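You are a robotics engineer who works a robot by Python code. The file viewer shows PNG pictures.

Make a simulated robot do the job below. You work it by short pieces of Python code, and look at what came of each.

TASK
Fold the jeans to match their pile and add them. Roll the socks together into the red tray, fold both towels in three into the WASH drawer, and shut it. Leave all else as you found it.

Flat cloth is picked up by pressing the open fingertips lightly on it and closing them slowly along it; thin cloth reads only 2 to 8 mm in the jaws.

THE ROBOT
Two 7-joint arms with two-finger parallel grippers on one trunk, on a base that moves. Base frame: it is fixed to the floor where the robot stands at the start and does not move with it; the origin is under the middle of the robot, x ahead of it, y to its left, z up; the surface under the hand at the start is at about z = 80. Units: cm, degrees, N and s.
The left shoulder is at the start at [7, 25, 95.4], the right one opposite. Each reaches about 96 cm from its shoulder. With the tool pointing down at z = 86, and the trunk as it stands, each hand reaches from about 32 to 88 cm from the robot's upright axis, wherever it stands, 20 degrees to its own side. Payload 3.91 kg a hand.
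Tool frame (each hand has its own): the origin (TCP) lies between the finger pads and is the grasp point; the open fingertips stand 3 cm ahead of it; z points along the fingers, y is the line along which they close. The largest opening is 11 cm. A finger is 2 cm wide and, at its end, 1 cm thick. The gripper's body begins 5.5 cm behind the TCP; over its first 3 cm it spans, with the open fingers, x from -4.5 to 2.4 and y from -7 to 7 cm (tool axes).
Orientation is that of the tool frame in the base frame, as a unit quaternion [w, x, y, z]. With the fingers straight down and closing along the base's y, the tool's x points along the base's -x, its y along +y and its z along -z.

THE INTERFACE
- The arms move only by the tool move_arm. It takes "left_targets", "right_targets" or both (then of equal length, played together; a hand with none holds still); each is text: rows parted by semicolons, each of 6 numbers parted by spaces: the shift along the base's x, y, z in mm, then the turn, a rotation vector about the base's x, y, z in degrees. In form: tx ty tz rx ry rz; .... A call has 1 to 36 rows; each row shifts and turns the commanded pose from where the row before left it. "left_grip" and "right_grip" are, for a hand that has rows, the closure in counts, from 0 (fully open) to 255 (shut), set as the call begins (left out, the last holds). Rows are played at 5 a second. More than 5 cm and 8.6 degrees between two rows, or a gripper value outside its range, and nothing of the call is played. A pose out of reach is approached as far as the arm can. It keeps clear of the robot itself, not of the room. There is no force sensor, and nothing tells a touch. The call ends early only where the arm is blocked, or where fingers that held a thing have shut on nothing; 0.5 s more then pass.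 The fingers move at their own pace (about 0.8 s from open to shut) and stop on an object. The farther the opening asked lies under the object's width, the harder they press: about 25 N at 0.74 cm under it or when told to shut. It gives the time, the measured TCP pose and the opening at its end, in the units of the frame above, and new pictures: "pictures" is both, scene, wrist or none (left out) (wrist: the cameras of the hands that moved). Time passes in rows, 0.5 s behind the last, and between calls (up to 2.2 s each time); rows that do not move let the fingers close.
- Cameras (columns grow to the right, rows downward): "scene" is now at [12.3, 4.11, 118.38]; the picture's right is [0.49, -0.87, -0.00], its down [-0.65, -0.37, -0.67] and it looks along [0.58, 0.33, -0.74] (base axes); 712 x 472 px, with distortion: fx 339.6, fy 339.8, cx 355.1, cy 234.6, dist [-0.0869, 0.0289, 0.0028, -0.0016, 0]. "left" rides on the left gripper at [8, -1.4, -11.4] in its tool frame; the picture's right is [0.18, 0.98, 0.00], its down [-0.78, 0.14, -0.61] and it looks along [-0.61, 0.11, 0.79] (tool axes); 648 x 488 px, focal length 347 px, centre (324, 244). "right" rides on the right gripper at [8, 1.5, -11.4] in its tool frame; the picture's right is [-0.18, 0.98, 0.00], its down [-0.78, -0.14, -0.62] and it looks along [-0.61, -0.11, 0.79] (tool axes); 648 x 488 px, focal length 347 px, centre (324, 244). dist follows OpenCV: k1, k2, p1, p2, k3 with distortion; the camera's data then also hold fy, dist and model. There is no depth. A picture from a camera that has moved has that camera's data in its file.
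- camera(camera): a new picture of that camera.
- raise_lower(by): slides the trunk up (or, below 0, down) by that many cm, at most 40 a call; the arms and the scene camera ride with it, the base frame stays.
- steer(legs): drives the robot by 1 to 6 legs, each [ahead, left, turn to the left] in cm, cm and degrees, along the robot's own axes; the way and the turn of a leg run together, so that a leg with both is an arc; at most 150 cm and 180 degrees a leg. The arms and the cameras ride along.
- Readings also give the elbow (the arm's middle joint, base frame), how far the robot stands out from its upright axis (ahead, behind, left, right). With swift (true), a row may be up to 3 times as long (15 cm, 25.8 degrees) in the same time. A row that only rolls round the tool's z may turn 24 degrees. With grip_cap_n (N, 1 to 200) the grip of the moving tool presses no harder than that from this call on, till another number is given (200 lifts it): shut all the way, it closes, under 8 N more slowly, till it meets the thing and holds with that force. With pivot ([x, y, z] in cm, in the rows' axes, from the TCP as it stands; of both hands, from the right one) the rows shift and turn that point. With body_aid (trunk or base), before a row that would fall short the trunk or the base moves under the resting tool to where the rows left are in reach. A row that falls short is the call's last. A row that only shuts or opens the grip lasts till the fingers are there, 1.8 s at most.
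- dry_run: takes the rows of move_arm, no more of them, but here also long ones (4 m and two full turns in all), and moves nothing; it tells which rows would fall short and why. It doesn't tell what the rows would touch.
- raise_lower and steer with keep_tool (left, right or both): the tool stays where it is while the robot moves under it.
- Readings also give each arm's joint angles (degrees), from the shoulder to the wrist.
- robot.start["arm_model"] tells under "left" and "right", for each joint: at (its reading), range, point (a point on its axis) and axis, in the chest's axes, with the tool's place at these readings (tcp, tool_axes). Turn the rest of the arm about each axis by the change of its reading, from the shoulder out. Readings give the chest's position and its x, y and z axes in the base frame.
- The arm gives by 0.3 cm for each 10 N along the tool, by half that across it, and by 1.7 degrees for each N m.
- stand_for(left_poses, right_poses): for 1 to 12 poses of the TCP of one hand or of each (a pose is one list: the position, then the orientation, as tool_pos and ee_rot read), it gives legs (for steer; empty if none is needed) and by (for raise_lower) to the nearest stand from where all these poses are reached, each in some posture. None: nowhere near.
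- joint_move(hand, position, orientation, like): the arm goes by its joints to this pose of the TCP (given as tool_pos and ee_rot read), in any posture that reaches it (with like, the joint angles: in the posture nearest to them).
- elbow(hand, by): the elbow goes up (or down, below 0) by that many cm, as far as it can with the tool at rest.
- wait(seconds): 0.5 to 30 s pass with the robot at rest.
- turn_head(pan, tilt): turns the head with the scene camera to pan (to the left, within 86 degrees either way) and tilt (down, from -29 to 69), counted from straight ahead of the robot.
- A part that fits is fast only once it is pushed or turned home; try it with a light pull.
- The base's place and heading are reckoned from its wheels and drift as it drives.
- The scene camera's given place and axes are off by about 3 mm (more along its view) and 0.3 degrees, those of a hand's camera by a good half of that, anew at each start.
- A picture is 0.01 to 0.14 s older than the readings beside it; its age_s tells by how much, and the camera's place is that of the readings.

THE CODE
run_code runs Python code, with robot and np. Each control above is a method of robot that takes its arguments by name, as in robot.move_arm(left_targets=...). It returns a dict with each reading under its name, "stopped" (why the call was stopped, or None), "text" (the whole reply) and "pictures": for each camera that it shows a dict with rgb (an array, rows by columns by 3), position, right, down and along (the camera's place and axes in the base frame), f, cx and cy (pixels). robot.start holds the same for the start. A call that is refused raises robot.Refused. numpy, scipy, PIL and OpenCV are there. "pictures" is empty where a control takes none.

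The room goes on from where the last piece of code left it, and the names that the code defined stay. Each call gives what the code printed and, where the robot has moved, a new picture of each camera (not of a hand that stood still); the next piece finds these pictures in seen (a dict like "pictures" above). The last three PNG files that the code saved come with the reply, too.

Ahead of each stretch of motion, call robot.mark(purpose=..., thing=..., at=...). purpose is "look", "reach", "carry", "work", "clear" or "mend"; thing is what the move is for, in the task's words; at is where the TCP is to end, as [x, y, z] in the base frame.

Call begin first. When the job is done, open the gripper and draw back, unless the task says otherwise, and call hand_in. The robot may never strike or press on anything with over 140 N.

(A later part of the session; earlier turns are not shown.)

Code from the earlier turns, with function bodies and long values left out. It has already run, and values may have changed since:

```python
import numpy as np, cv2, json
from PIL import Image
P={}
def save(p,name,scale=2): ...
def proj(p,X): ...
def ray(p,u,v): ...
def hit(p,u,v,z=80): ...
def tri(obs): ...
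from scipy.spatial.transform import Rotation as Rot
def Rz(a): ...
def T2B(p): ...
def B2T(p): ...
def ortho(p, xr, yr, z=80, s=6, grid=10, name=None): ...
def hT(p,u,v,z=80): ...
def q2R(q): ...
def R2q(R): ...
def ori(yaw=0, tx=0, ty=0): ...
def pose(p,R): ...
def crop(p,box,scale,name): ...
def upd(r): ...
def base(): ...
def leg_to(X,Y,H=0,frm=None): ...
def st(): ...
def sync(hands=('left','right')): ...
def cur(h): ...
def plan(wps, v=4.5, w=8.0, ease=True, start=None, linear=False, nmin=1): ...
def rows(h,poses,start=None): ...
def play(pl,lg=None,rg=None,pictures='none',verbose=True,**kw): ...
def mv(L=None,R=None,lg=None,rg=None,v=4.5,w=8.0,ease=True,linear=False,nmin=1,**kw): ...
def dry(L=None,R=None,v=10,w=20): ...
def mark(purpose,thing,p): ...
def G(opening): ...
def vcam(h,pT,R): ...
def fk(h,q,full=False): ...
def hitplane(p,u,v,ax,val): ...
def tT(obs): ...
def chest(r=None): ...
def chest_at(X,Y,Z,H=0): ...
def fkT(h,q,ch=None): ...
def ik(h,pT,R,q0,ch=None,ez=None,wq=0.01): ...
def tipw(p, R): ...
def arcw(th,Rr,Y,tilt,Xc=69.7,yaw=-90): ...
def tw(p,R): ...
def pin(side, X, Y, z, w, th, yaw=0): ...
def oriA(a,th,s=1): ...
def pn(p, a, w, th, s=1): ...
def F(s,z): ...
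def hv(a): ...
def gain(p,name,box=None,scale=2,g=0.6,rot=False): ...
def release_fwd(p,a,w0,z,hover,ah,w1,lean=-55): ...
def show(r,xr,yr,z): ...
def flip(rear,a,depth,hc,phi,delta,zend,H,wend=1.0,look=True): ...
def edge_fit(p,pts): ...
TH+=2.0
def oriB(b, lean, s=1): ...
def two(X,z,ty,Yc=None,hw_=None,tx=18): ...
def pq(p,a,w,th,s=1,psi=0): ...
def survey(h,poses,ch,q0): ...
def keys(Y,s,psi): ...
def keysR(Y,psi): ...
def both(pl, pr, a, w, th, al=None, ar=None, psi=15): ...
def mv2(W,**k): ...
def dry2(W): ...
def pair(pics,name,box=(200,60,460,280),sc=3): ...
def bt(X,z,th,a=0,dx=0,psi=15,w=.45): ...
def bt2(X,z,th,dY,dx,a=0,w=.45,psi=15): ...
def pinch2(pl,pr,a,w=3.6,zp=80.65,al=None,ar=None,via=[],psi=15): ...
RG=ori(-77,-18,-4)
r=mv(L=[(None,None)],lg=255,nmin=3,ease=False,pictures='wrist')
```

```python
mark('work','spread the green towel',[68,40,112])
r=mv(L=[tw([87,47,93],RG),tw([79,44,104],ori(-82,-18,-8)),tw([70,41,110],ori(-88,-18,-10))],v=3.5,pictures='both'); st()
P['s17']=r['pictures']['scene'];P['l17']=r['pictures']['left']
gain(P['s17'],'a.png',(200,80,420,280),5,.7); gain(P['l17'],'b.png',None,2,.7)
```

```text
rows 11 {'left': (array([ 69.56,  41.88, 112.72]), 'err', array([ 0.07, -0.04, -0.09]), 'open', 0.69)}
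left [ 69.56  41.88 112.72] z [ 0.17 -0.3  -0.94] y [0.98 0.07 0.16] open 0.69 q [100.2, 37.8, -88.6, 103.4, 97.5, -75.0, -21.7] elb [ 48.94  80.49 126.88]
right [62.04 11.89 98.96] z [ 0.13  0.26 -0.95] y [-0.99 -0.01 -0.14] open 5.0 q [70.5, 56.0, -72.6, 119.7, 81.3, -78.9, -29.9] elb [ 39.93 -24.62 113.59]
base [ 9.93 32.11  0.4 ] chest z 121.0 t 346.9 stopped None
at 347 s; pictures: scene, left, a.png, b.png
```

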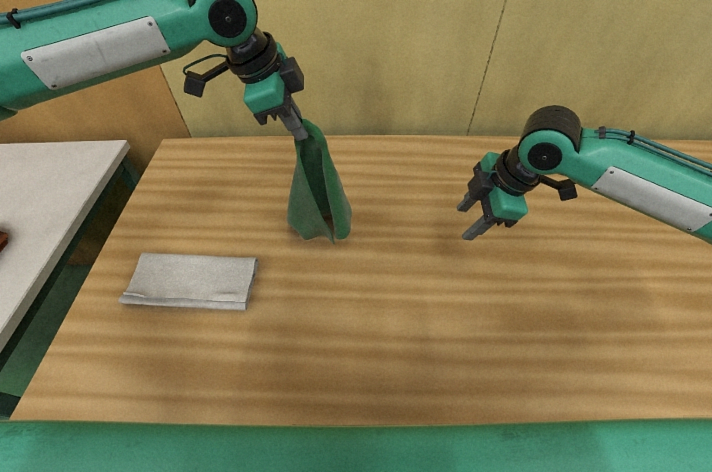

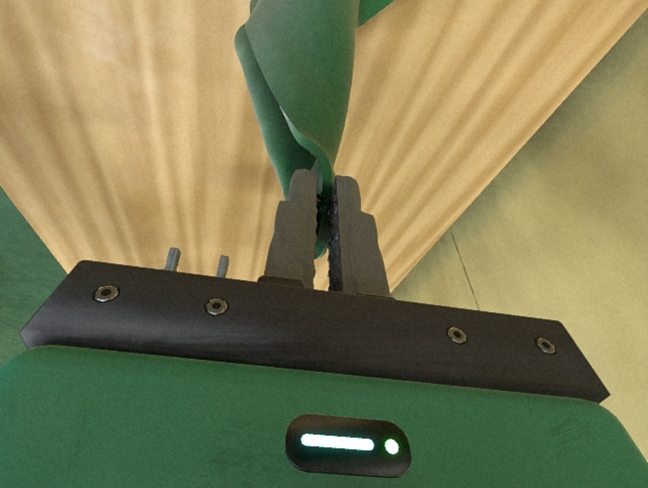

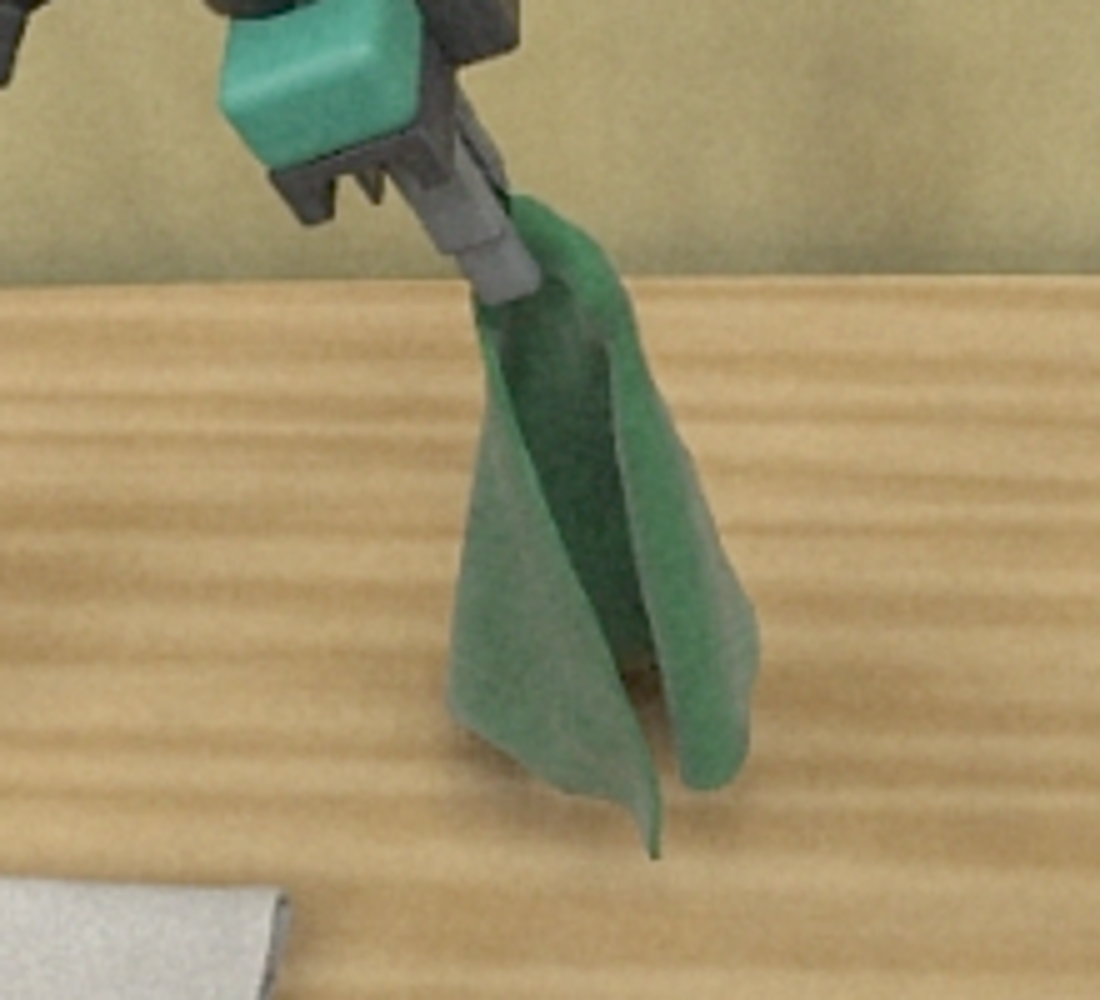

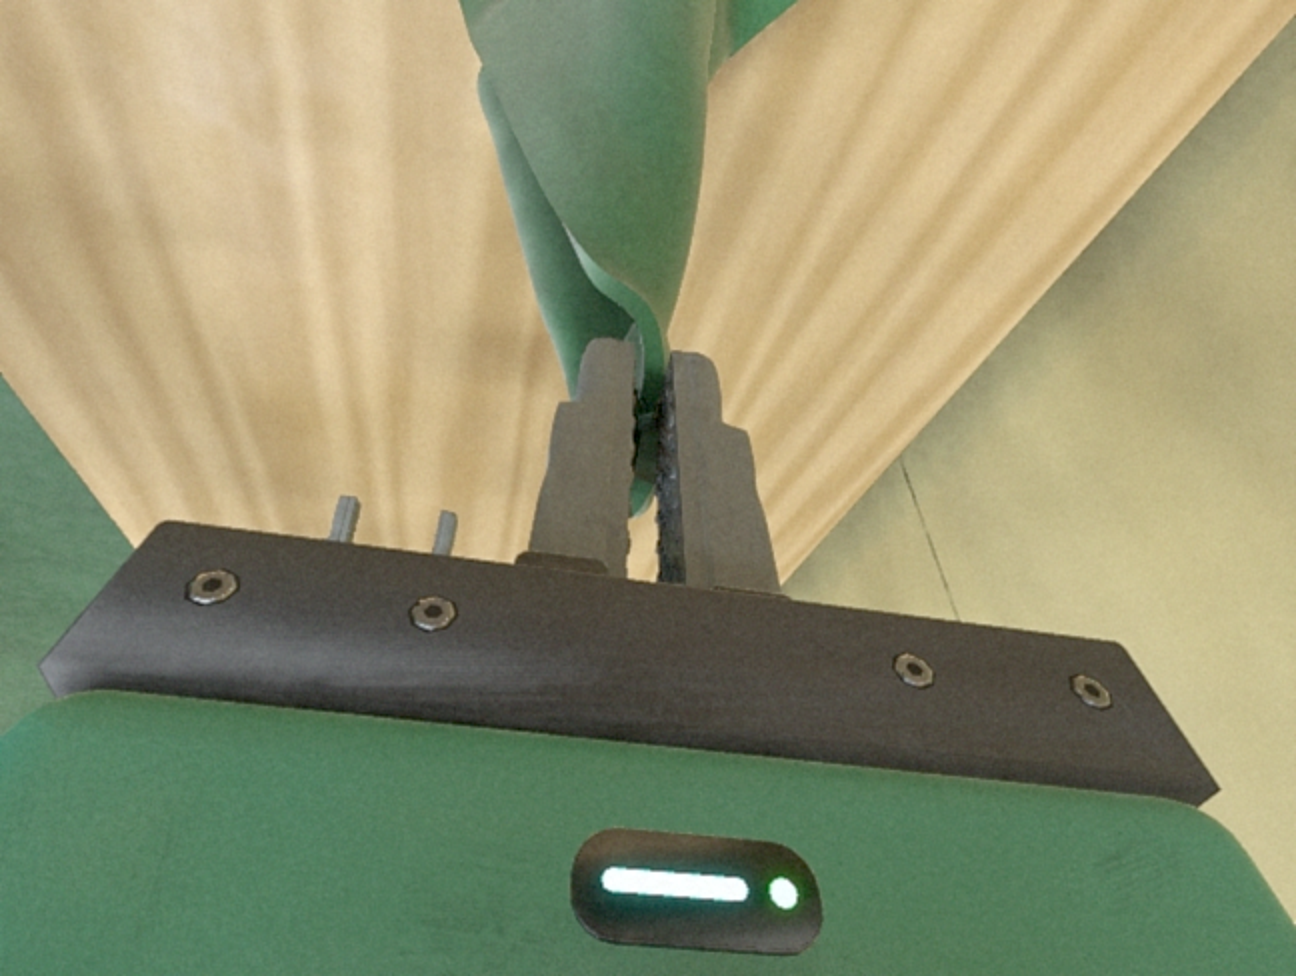

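```python
mark('reach','green towel, second corner',[62,20,96])
RR2=ori(90,52,0)
r=mv(L=[tw([69,41,117],ori(-88,-20,-12))],R=[tw([63,21,94],RR2)],rg=G(7),v=3,pictures='both'); st()
r=upd(robot.wait(seconds=1.0))
P['s18']=robot.camera(camera='scene')['pictures']['scene'];P['r18']=robot.camera(camera='right')['pictures']['right']
gain(P['s18'],'a.png',(220,80,440,280),5,.7); gain(P['r18'],'b.png',None,2,.7)
```

```text
rows 6 {'left': (array([ 68.51,  41.95, 119.68]), 'err', array([ 0.12, -0.07, -0.07]), 'open', 0.69), 'right': (array([63.06, 18.61, 95.81]), 'err', array([ 0.06, -0.03, -0.04]), 'open', 7.0)}
left [ 68.51  41.95 119.68] z [ 0.2  -0.34 -0.92] y [0.98 0.07 0.19] open 0.69 q [104.9, 38.5, -84.8, 103.4, 101.9, -78.2, -21.5] elb [ 48.01  80.88 129.69]
right [63.06 18.61 95.81] z [ 0.    0.79 -0.62] y [-1.  0.  0.] open 7.0 q [54.1, 54.1, -65.0, 109.6, 107.3, -53.7, -51.4] elb [ 37.85 -23.81 107.2 ]
base [ 9.93 32.11  0.4 ] chest z 121.13 t 348.8 stopped None
at 350 s; pictures: scene, right, left, a.png, b.png
```

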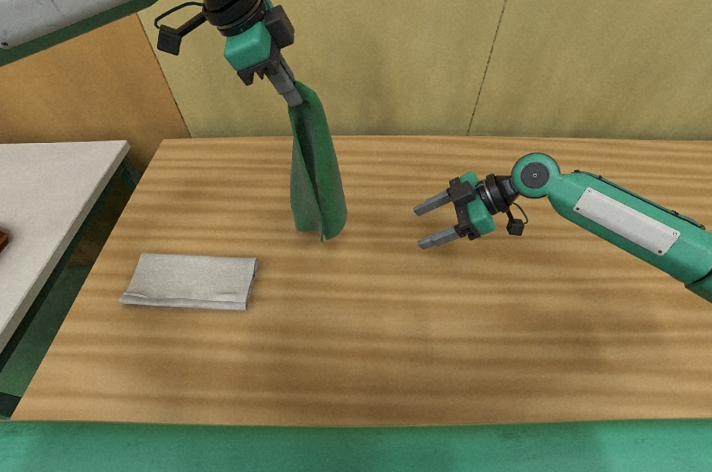

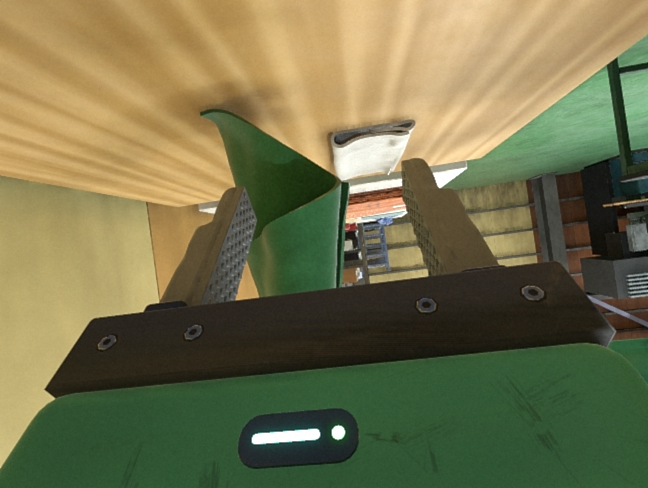

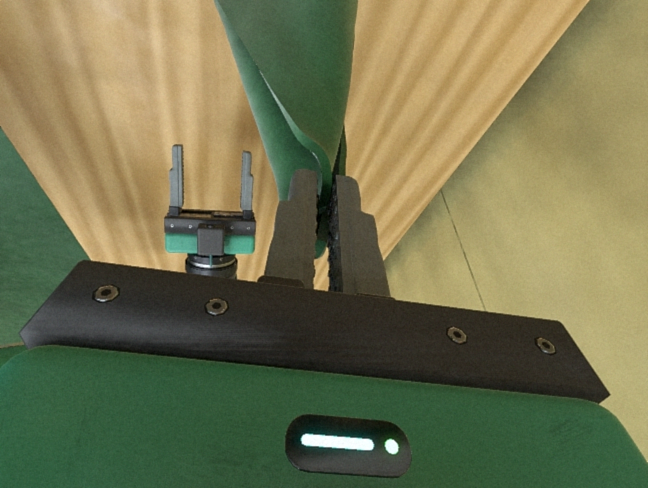

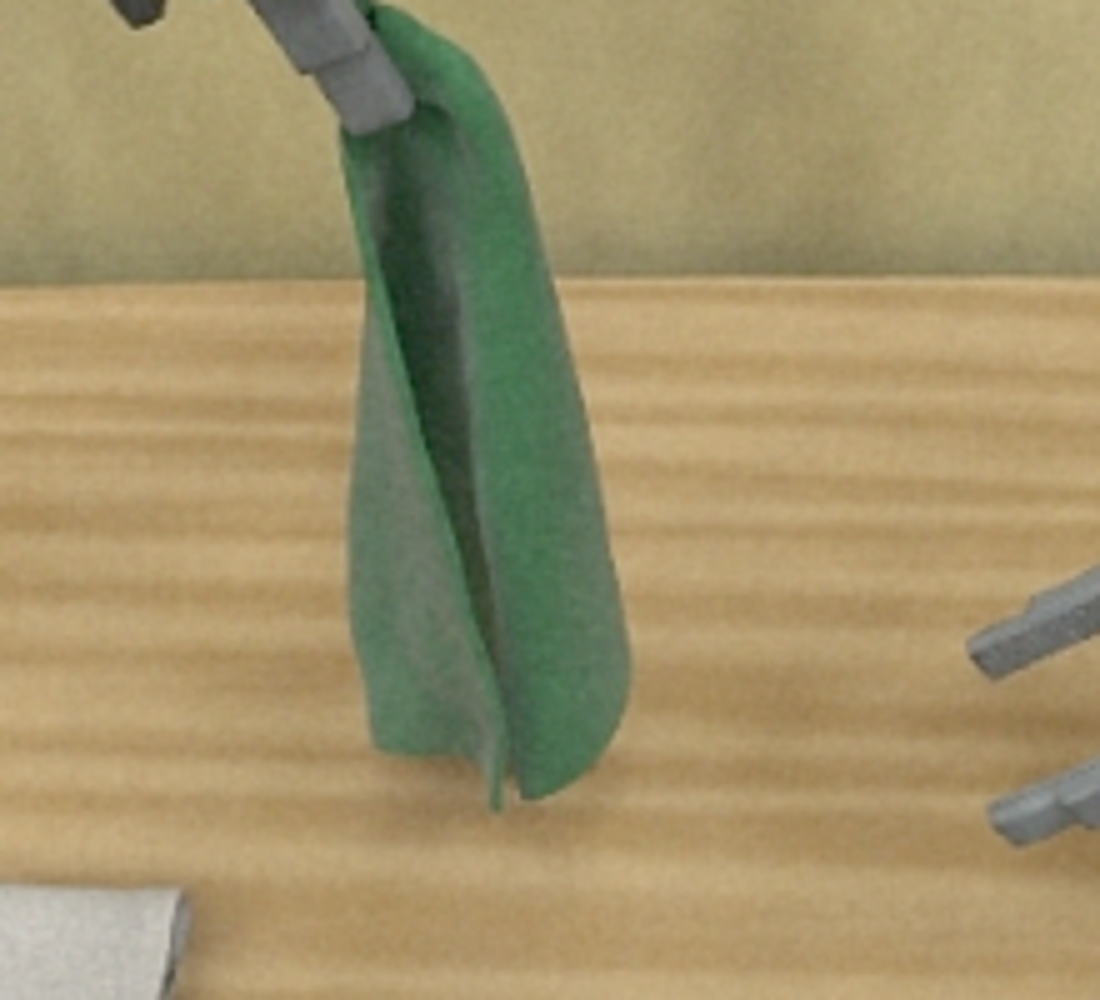

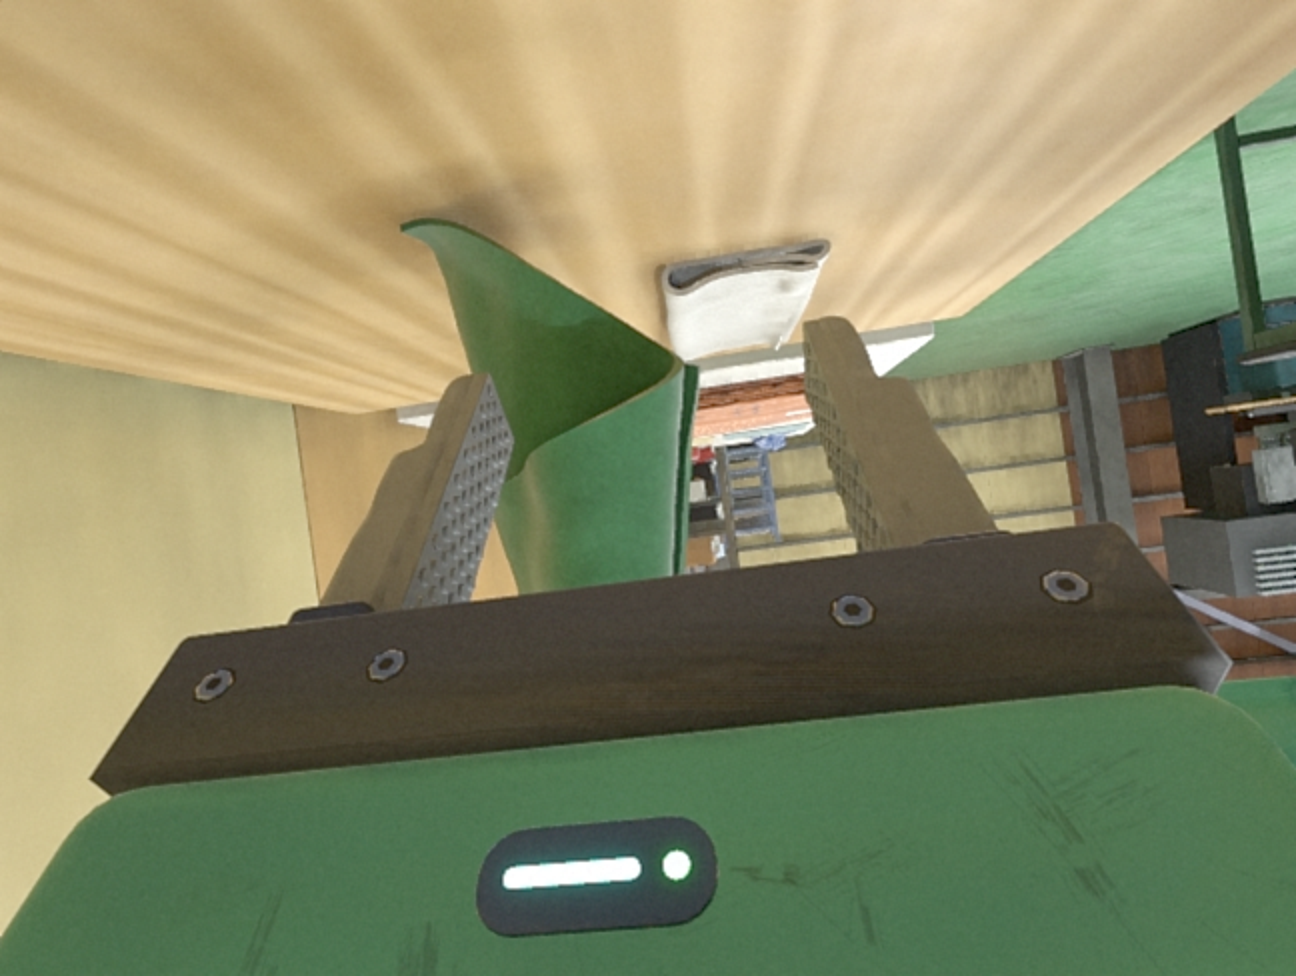

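```python
s,rr=P['s18'],P['r18']
gain(rr,'a.png',(190,90,370,310),5,.6,rot=True); gain(s,'b.png',(280,170,360,255),12,.6)
print('front corner',tT([(s,319.3,242),(rr,348,183)]))
print('lobe',tT([(s,326,239.5),(rr,337,181)]))
print('diag',[hitplane(rr,201,113,1,y) for y in(36,40,44)])
for y in (32,34,36): X=hitplane(rr,255,239,1,y); print(X,proj(s,T2B(X)))
for z in (92,96,100):
    print([hitplane(s,u,v,2,z) for u,v in((318,215),)])
```

```text
front corner (array([62.24, 39.48, 90.53]), [array([-0. , -0.2]), array([ 0.3, -0.4])])
lobe (array([63.15, 38.25, 90.31]), [array([-0. , -0.8]), array([ 1.1, -1.2])])
diag [array([74.94, 36.  , 82.41]), array([76.64, 40.  , 80.6 ]), array([78.34, 44.  , 78.78])]
[70.2  32.   95.12] [357.84 195.78]
[70.82 34.   95.02] [347.82 193.86]
[71.45 36.   94.91] [337.93 191.98]
[array([67.85, 40.  , 92.  ])]
[array([64.36, 39.41, 96.  ])]
[array([ 60.87,  38.81, 100.  ])]
at 350 s; pictures: a.png, b.png
```

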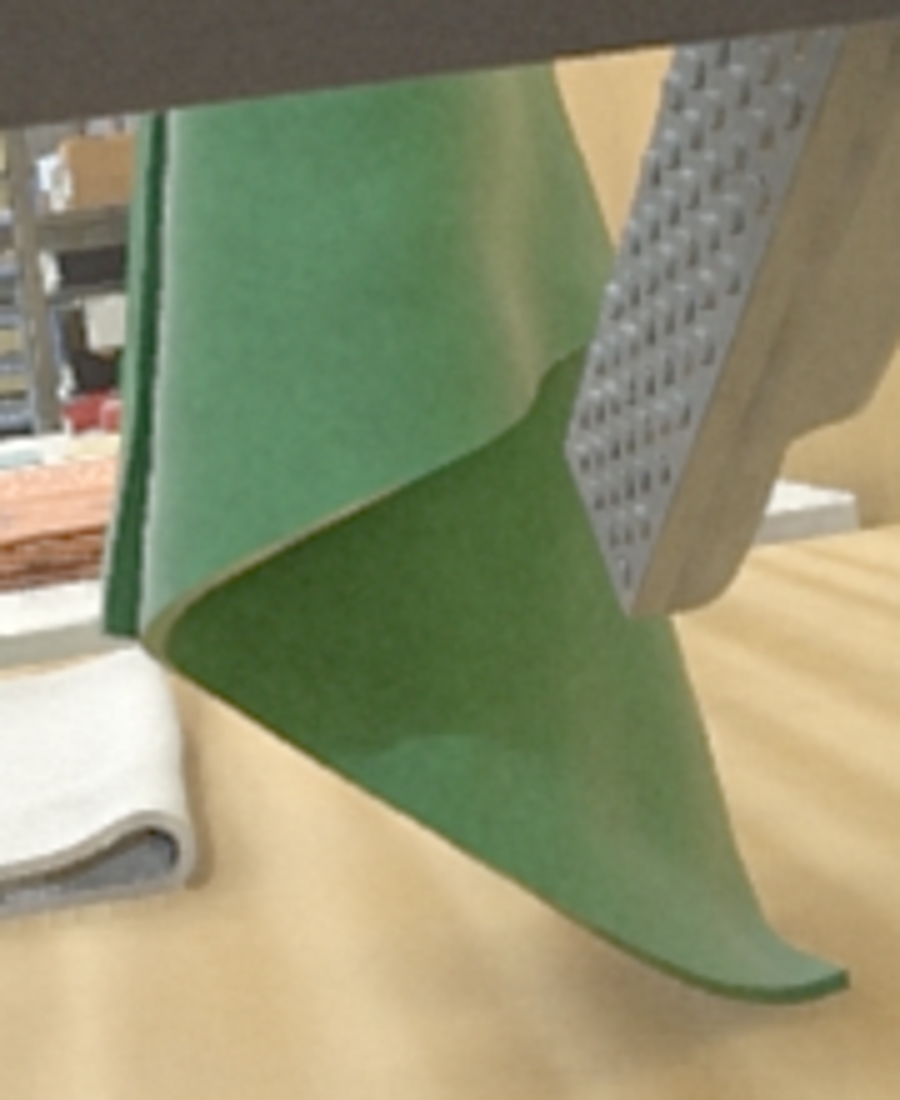

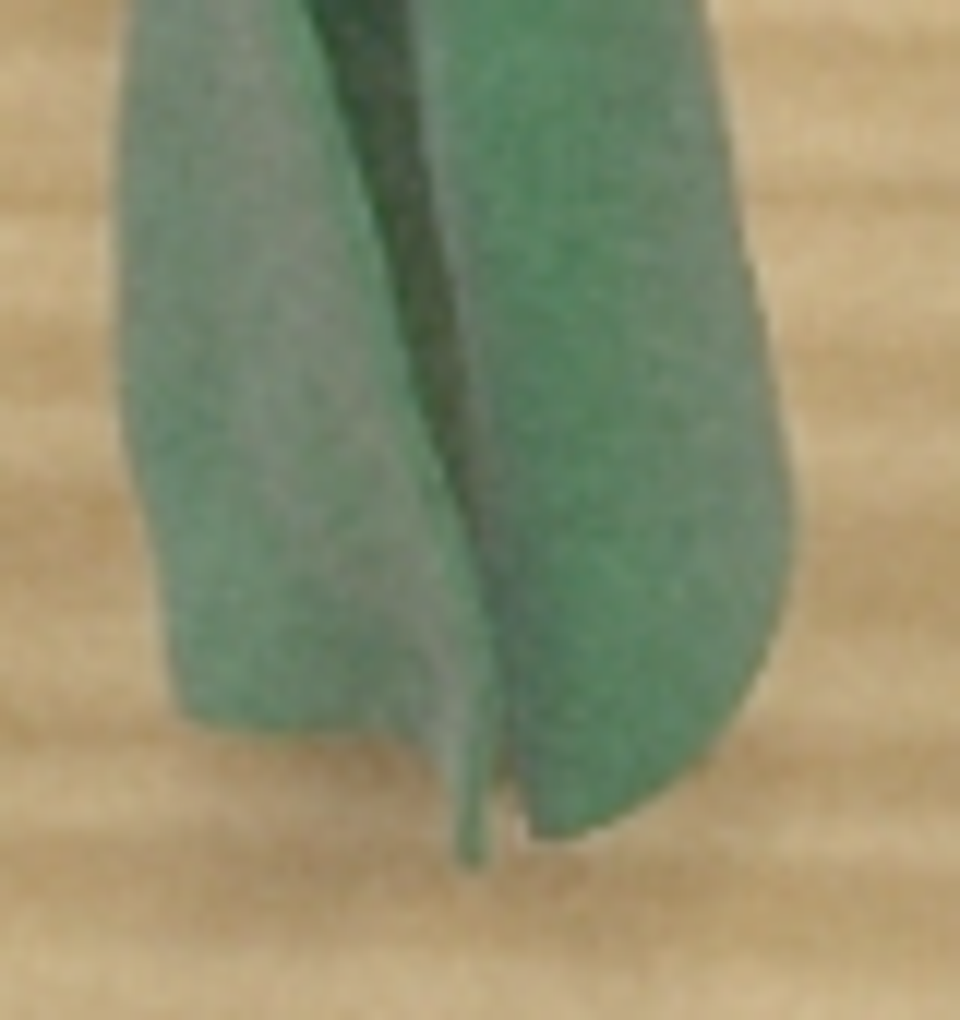

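```python
E=np.array([(319.5,242),(320.2,228),(318,215),(314.5,200),(310,184),(305,168),(299,148),(294,128)],float)
for uv in [(347,190),(344,215),(341.5,245),(339,286)]:
    best=None
    for y in np.arange(34,46,.05):
        X=hitplane(rr,*uv,1,y); u,v=proj(s,T2B(X)); ue=np.interp(v,E[::-1,1],E[::-1,0]); e=abs(u-ue)
        if best is None or e<best[0]: best=(e,X,v)
    print(uv,best)
def oriH(head,pitch):
    z=np.array([np.cos(np.radians(head))*np.cos(np.radians(pitch)),np.sin(np.radians(head))*np.cos(np.radians(pitch)),-np.sin(np.radians(pitch))])
    y=np.array([-np.sin(np.radians(head)),np.cos(np.radians(head)),0]); x=np.cross(y,z)
    return Rot.from_euler('z',TH,degrees=True)*Rot.from_matrix(np.stack([x,y,z],1))
RH=oriH(38,12); print(B2T(RH.apply([1,0,0])))
pre=np.array([63.3,40,98.5])-np.array([*hv(38),0])*6
Rw=[tw([58,28,97],oriH(65,25)),tw(pre,RH)]
d=dry(R=Rw+[tw([64.3,41,92.3],RH)],v=5,w=8)
if 'every row' in d['text']:
    mark('reach','green towel, second corner',pre)
    r=mv(R=Rw,rg=G(3),v=3,pictures='both'); st()
    P['s19']=r['pictures']['scene'];P['r19']=r['pictures']['right']
    gain(P['r19'],'a.png',(130,0,530,300),3,.6,rot=True); gain(P['s19'],'b.png',(260,130,400,290),7,.6)
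```

```text
(347, 190) (np.float64(0.05394759148225603), array([62.47, 39.35, 91.25]), np.float64(238.56849617789203))
(344, 215) (np.float64(0.01706849011321765), array([63.11, 39.1 , 93.69]), np.float64(228.06324874655718))
(341.5, 245) (np.float64(0.055483463879113515), array([63.79, 39.3 , 96.6 ]), np.float64(215.20881842248264))
(339, 286) (np.float64(0.07830070166471614), array([ 64.66,  39.85, 100.69]), np.float64(196.14280709938788))
[-0.16 -0.13 -0.98]
dry n= 10 every row is in reach
rows 9 {'right': (array([56.31, 34.46, 99.05]), 'err', array([ 0.05, -0.04, -0.07]), 'open', 3.0)}
left [ 68.52  42.08 119.63] z [ 0.2  -0.34 -0.92] y [0.98 0.07 0.19] open 0.69 q [104.9, 38.4, -84.8, 103.2, 101.9, -78.2, -21.6] elb [ 48.11  80.92 129.59]
right [56.31 34.46 99.05] z [ 0.77  0.6  -0.21] y [-0.62  0.79  0.  ] open 3.0 q [16.0, 23.4, -51.9, 133.8, -7.2, -52.3, 33.5] elb [28.56 -6.95 85.51]
base [ 9.92 32.11  0.4 ] chest z 121.05 t 353.8 stopped None
at 354 s; pictures: scene, right, a.png, b.png
```

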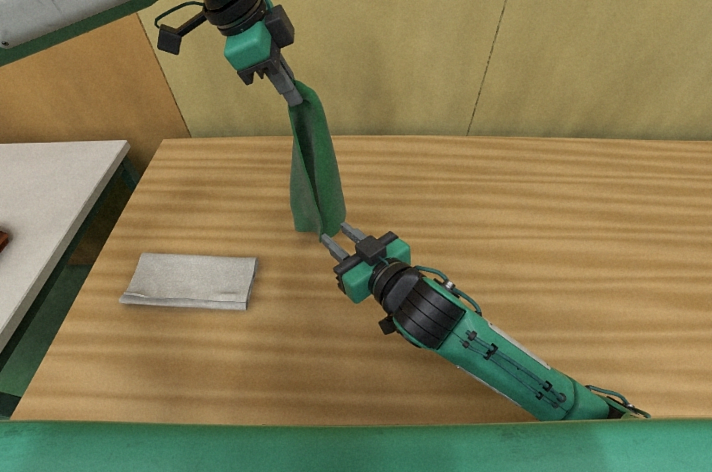

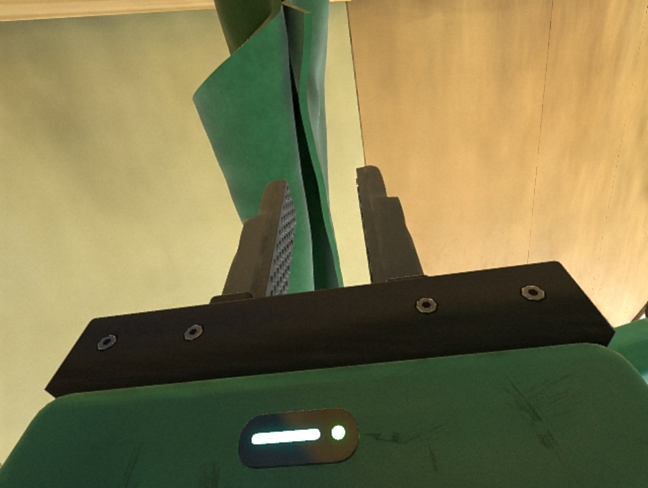

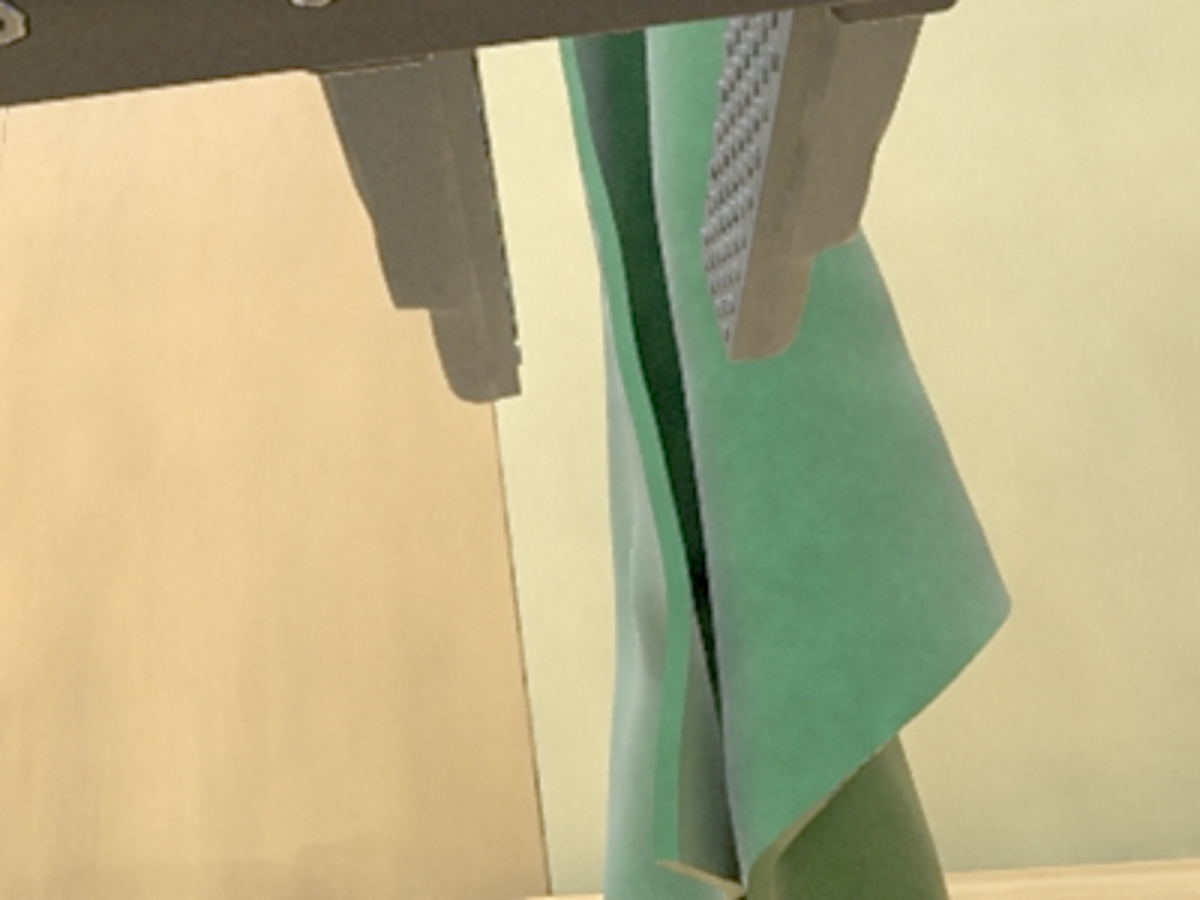

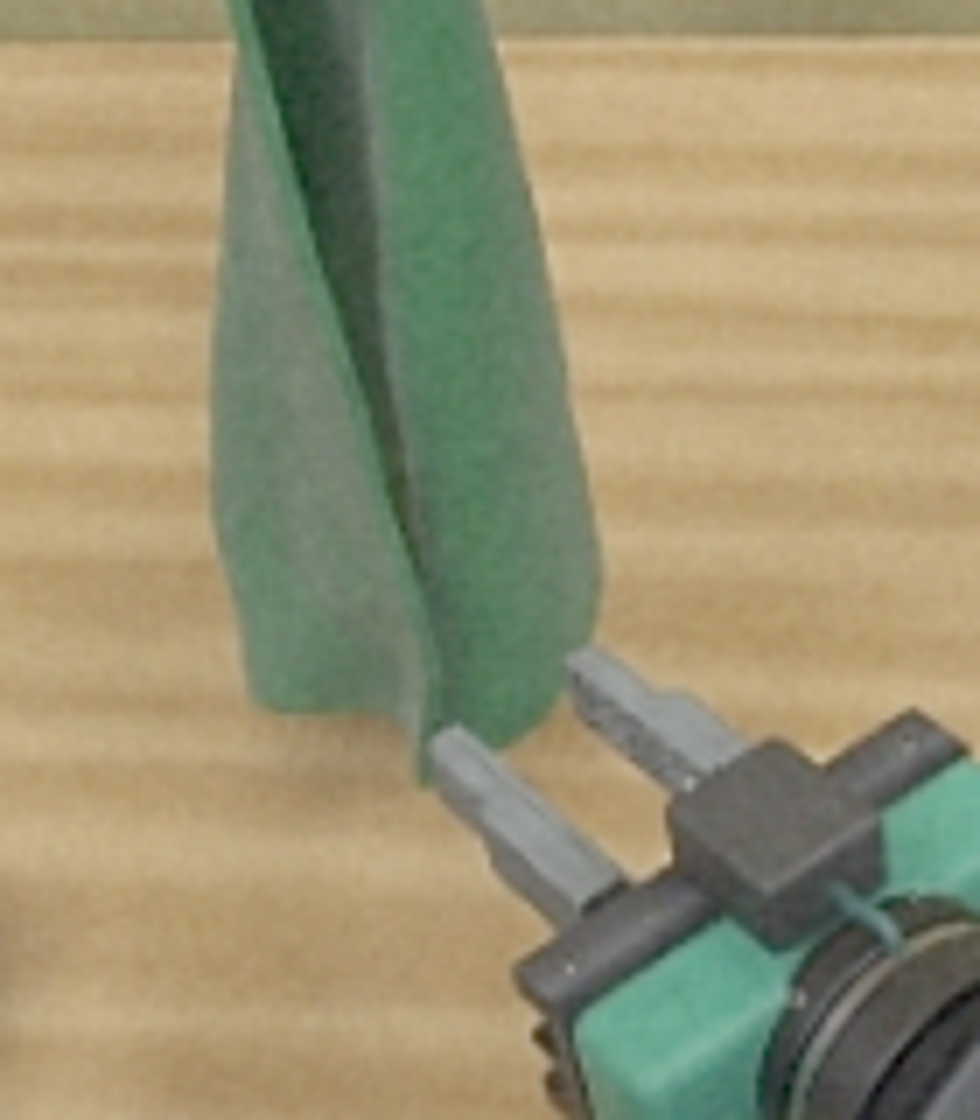

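```python
r=upd(robot.elbow(hand='right',by=18)); st()
p=robot.camera(camera='right')['pictures']['right']; P['r20']=p
im=(255*(p['rgb']/255.)**.6).astype(np.uint8); im=cv2.resize(im,None,fx=3,fy=3,interpolation=cv2.INTER_CUBIC)
for X in ([62.24,39.48,90.53],[63.11,39.1,93.69],[63.79,39.3,96.6],[64.66,39.85,100.69],[65.2,40.2,103]):
    u,v=proj(p,T2B(X)); print(X,u,v); cv2.circle(im,(int(u*3+1),int(v*3+1)),4,(255,0,0),-1)
Image.fromarray(im[:930,600:1350]).save('a.png')
```

```text
left [ 68.5   42.03 119.67] z [ 0.2  -0.34 -0.92] y [0.98 0.07 0.19] open 0.69 q [104.9, 38.5, -84.8, 103.4, 101.9, -78.1, -21.5] elb [ 48.02  80.89 129.7 ]
right [56.3  34.48 99.13] z [ 0.77  0.6  -0.21] y [-0.62  0.79  0.  ] open 3.0 q [59.5, 34.9, -95.9, 133.8, -20.1, -63.0, 82.7] elb [ 46.21 -13.67 103.81]
base [ 9.93 32.11  0.4 ] chest z 121.14 t 356.2 stopped None
[62.24, 39.48, 90.53] 304.21398937667357 7.370826878703781
[63.11, 39.1, 93.69] 301.62443287062763 80.00186383538306
[63.79, 39.3, 96.6] 308.2809257784838 133.3048631799412
[64.66, 39.85, 100.69] 319.7579537156346 192.8736607972983
[65.2, 40.2, 103] 325.20038643267566 220.56697564955948
at 356 s; pictures: scene, a.png
```

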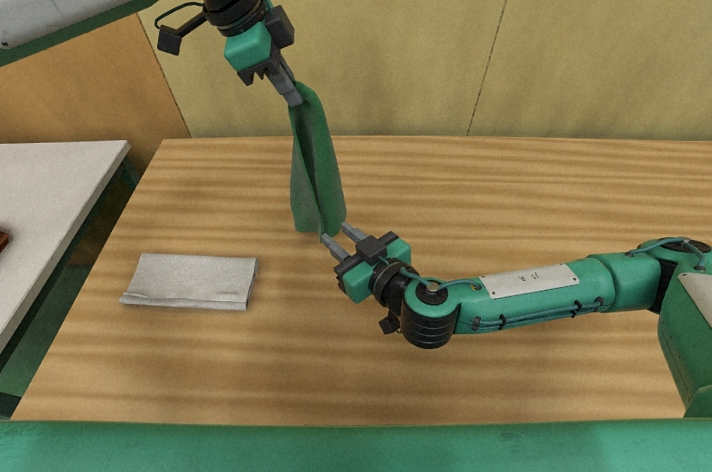

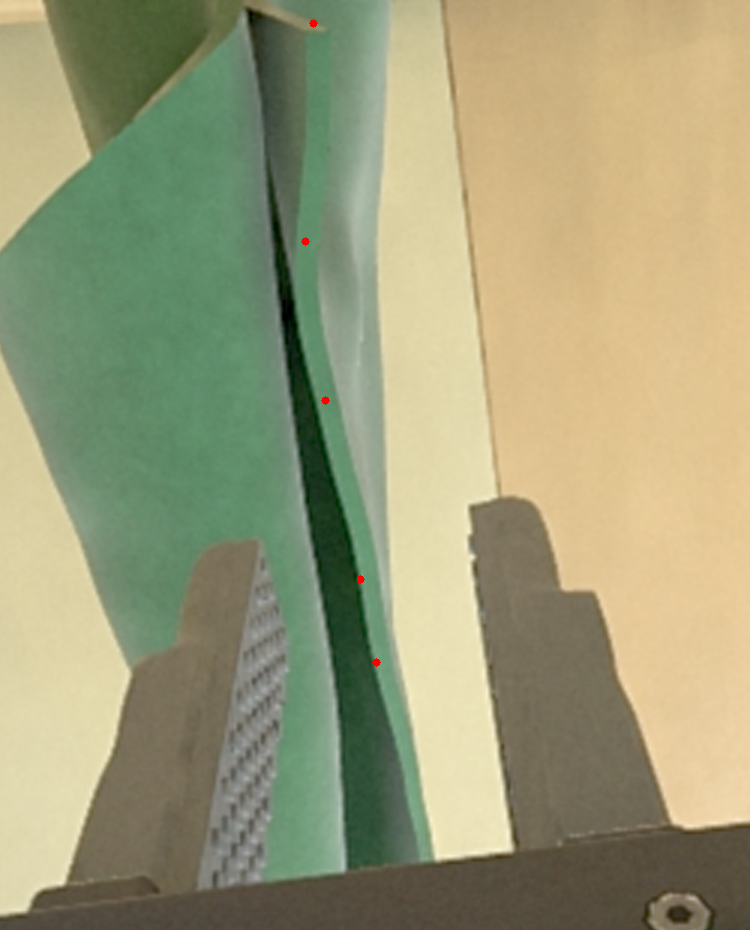

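```python
st()
import inspect
for c in ['scene','left','right']:
    r=robot.camera(camera=c); P['n_'+c]=r['pictures'][c]
from PIL import Image
Image.fromarray(P['n_scene']['rgb']).save('a.png');Image.fromarray(P['n_right']['rgb']).save('b.png');Image.fromarray(P['n_left']['rgb']).save('c.png')
```

```text
left [ 68.5   42.03 119.67] z [ 0.2  -0.34 -0.92] y [0.98 0.07 0.19] open 0.69 q [104.9, 38.5, -84.8, 103.4, 101.9, -78.1, -21.5] elb [ 48.02  80.89 129.7 ]
right [56.3  34.48 99.13] z [ 0.77  0.6  -0.21] y [-0.62  0.79  0.  ] open 3.0 q [59.5, 34.9, -95.9, 133.8, -20.1, -63.0, 82.7] elb [ 46.21 -13.67 103.81]
base [ 9.93 32.11  0.4 ] chest z 121.14 t 356.2 stopped None
at 356 s; pictures: a.png, b.png, c.png
```

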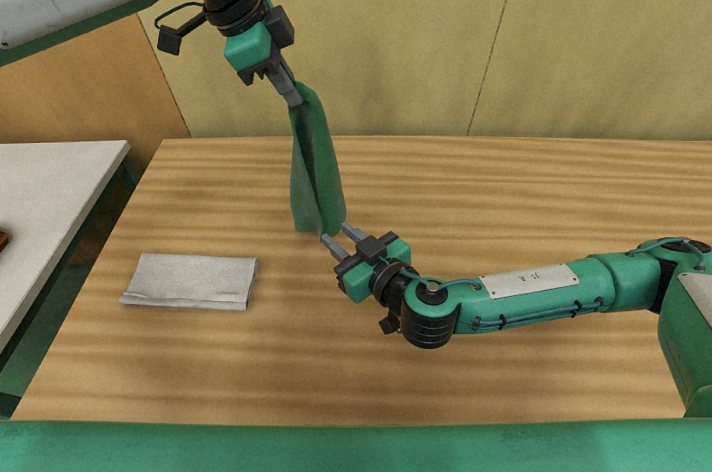

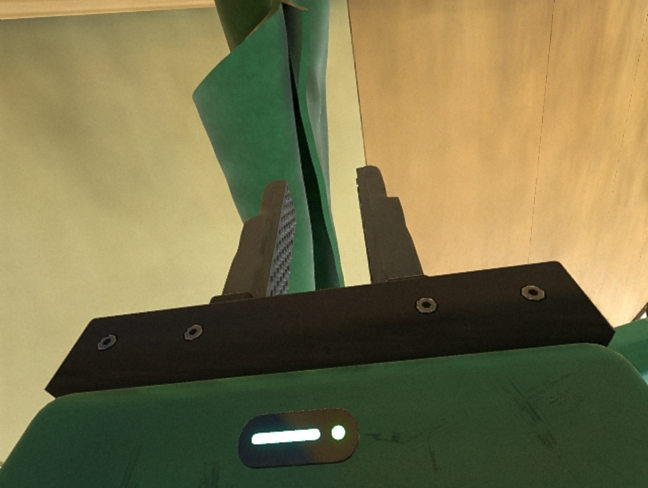

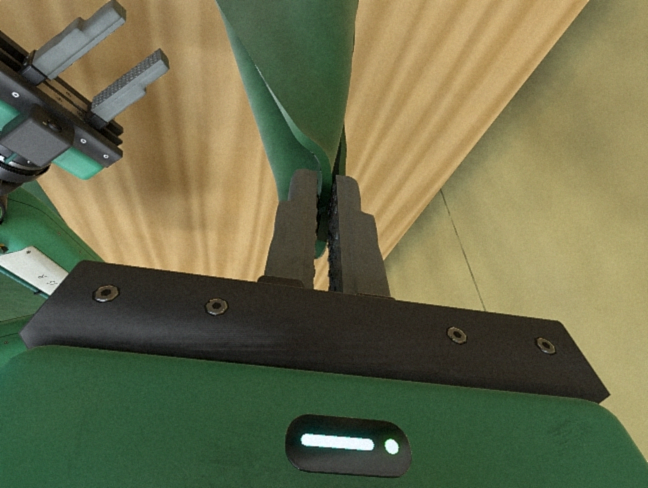

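```python
E=np.array([(62.24,39.48,90.53),(63.11,39.1,93.7),(63.79,39.3,96.6),(64.66,39.85,100.7),(65.2,40.2,103)])
def ovl(p,pts,name,box=None,scale=3,rot=False,g=.6):
    im=(255*(p['rgb']/255.)**g).astype(np.uint8)
    if box is None: box=(0,0,im.shape[1],im.shape[0])
    im=im[box[1]:box[3],box[0]:box[2]]
    im=cv2.resize(im,None,fx=scale,fy=scale,interpolation=cv2.INTER_CUBIC)
    for q in pts:
        u,v=proj(p,T2B(np.array(q,float))); cv2.circle(im,(int((u-box[0]+.5)*scale),int((v-box[1]+.5)*scale)),3,(255,0,0),-1)
    if rot: im=im[::-1,::-1]
    Image.fromarray(im).save(name)
ovl(P['n_right'],E,'a.png',(150,0,450,320),3,True)
ovl(P['n_scene'],E,'b.png',(250,60,420,290),4)
ovl(P['n_left'],E,'c.png',(150,0,450,280),3)
```

```text
at 356 s; pictures: a.png, b.png, c.png
```

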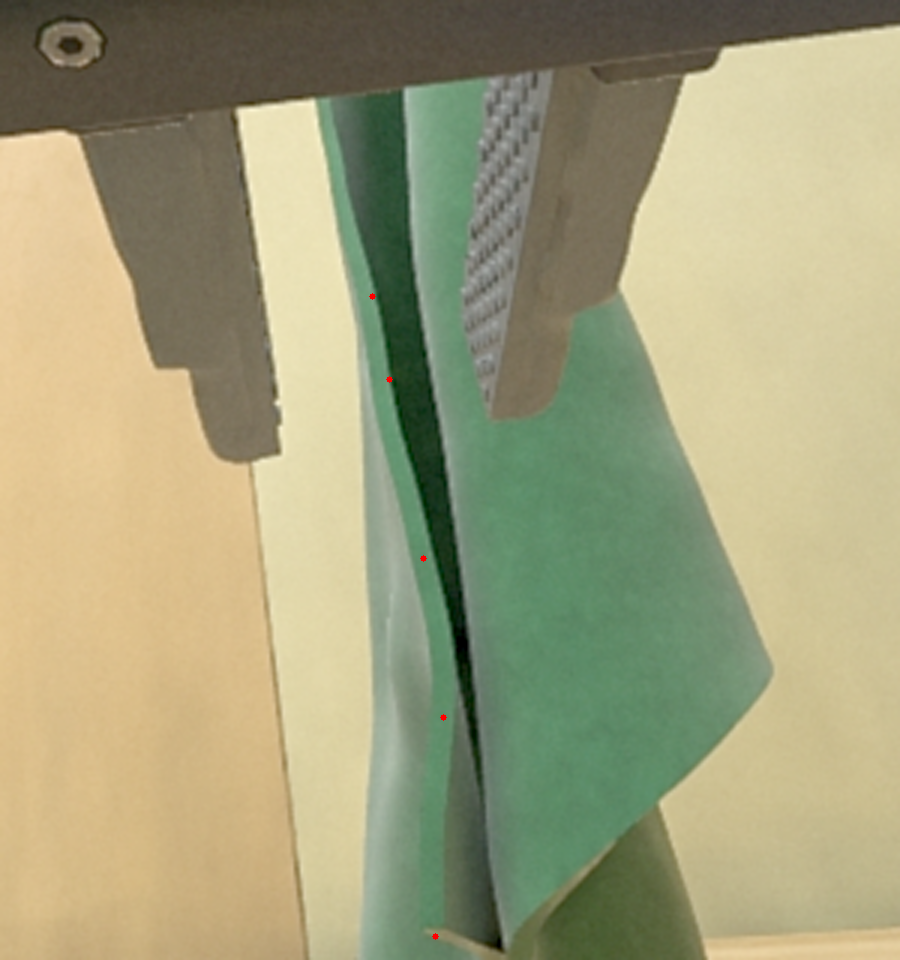

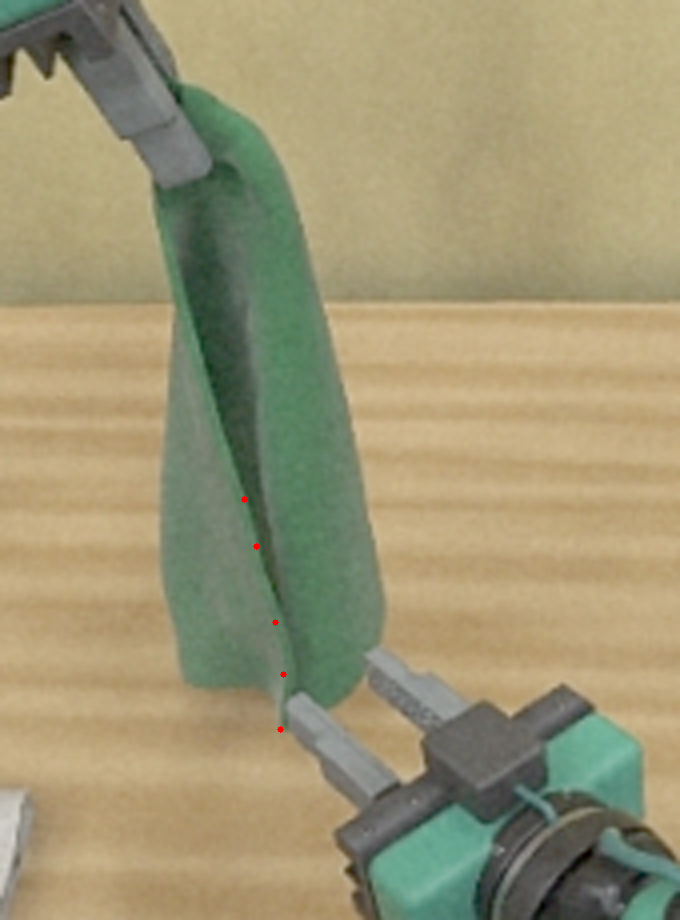

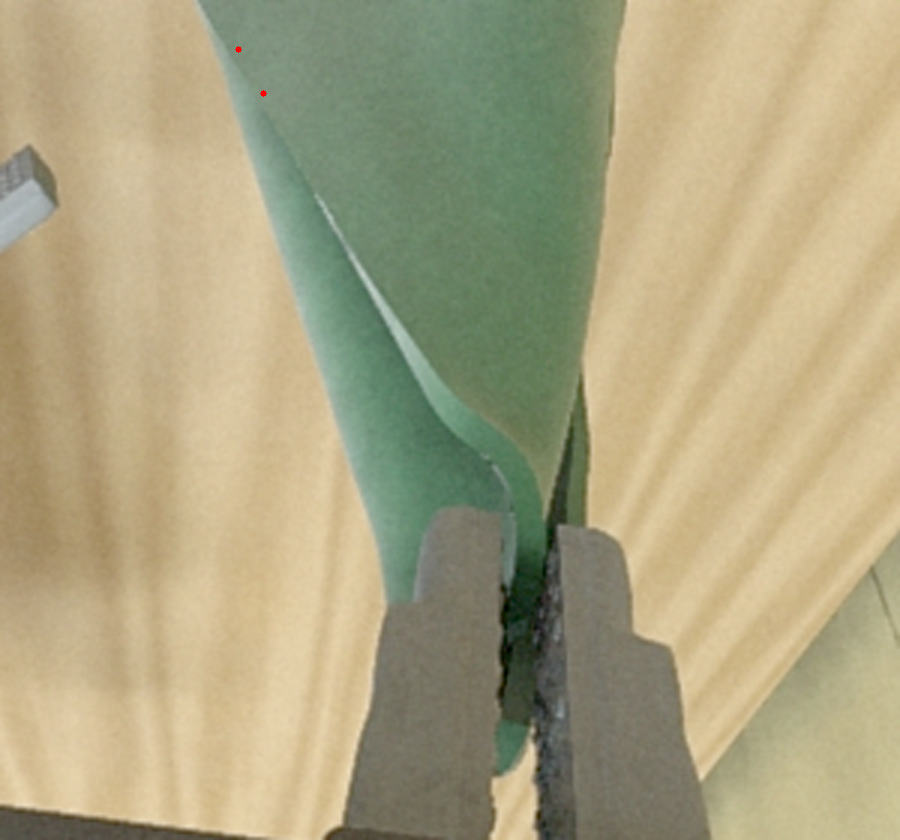

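```python
hd=np.array([np.cos(np.radians(38)),np.sin(np.radians(38)),0]); lf=np.array([-hd[1],hd[0],0])
e=np.array([64.97,40.05,102.0])+0.75*lf
mark('reach','green towel',tw([64.1,40.75,92.3],RH)[0])
W=[tw(e-2.5*hd+[0,0,.5],RH),tw(e+1.8*hd-[0,0,.4],RH)]
d=dry(R=W,v=3,w=8)
if 'every row' in d['text']:
    r=mv(R=W,rg=G(1.8),v=2.0,pictures='both'); st()
    gain(r['pictures']['right'],'a.png',(150,0,450,320),3,.6,True); gain(r['pictures']['scene'],'b.png',(250,60,420,290),4)
```

```text
dry n= 4 every row is in reach
rows 7 {'right': (array([ 63.67,  39.94, 102.16]), 'err', array([ 0.06, -0.  , -0.06]), 'open', 1.8)}
left [ 68.5   42.05 119.66] z [ 0.2  -0.34 -0.92] y [0.98 0.07 0.19] open 0.69 q [104.9, 38.5, -84.8, 103.4, 101.9, -78.2, -21.5] elb [ 48.02  80.89 129.7 ]
right [ 63.67  39.94 102.16] z [ 0.77  0.6  -0.21] y [-0.62  0.79  0.  ] open 1.8 q [66.7, 26.7, -91.6, 122.3, -9.3, -58.8, 81.4] elb [ 50.75  -8.54 106.58]
base [ 9.93 32.11  0.4 ] chest z 121.1 t 358.1 stopped None
at 358 s; pictures: scene, right, a.png, b.png
```

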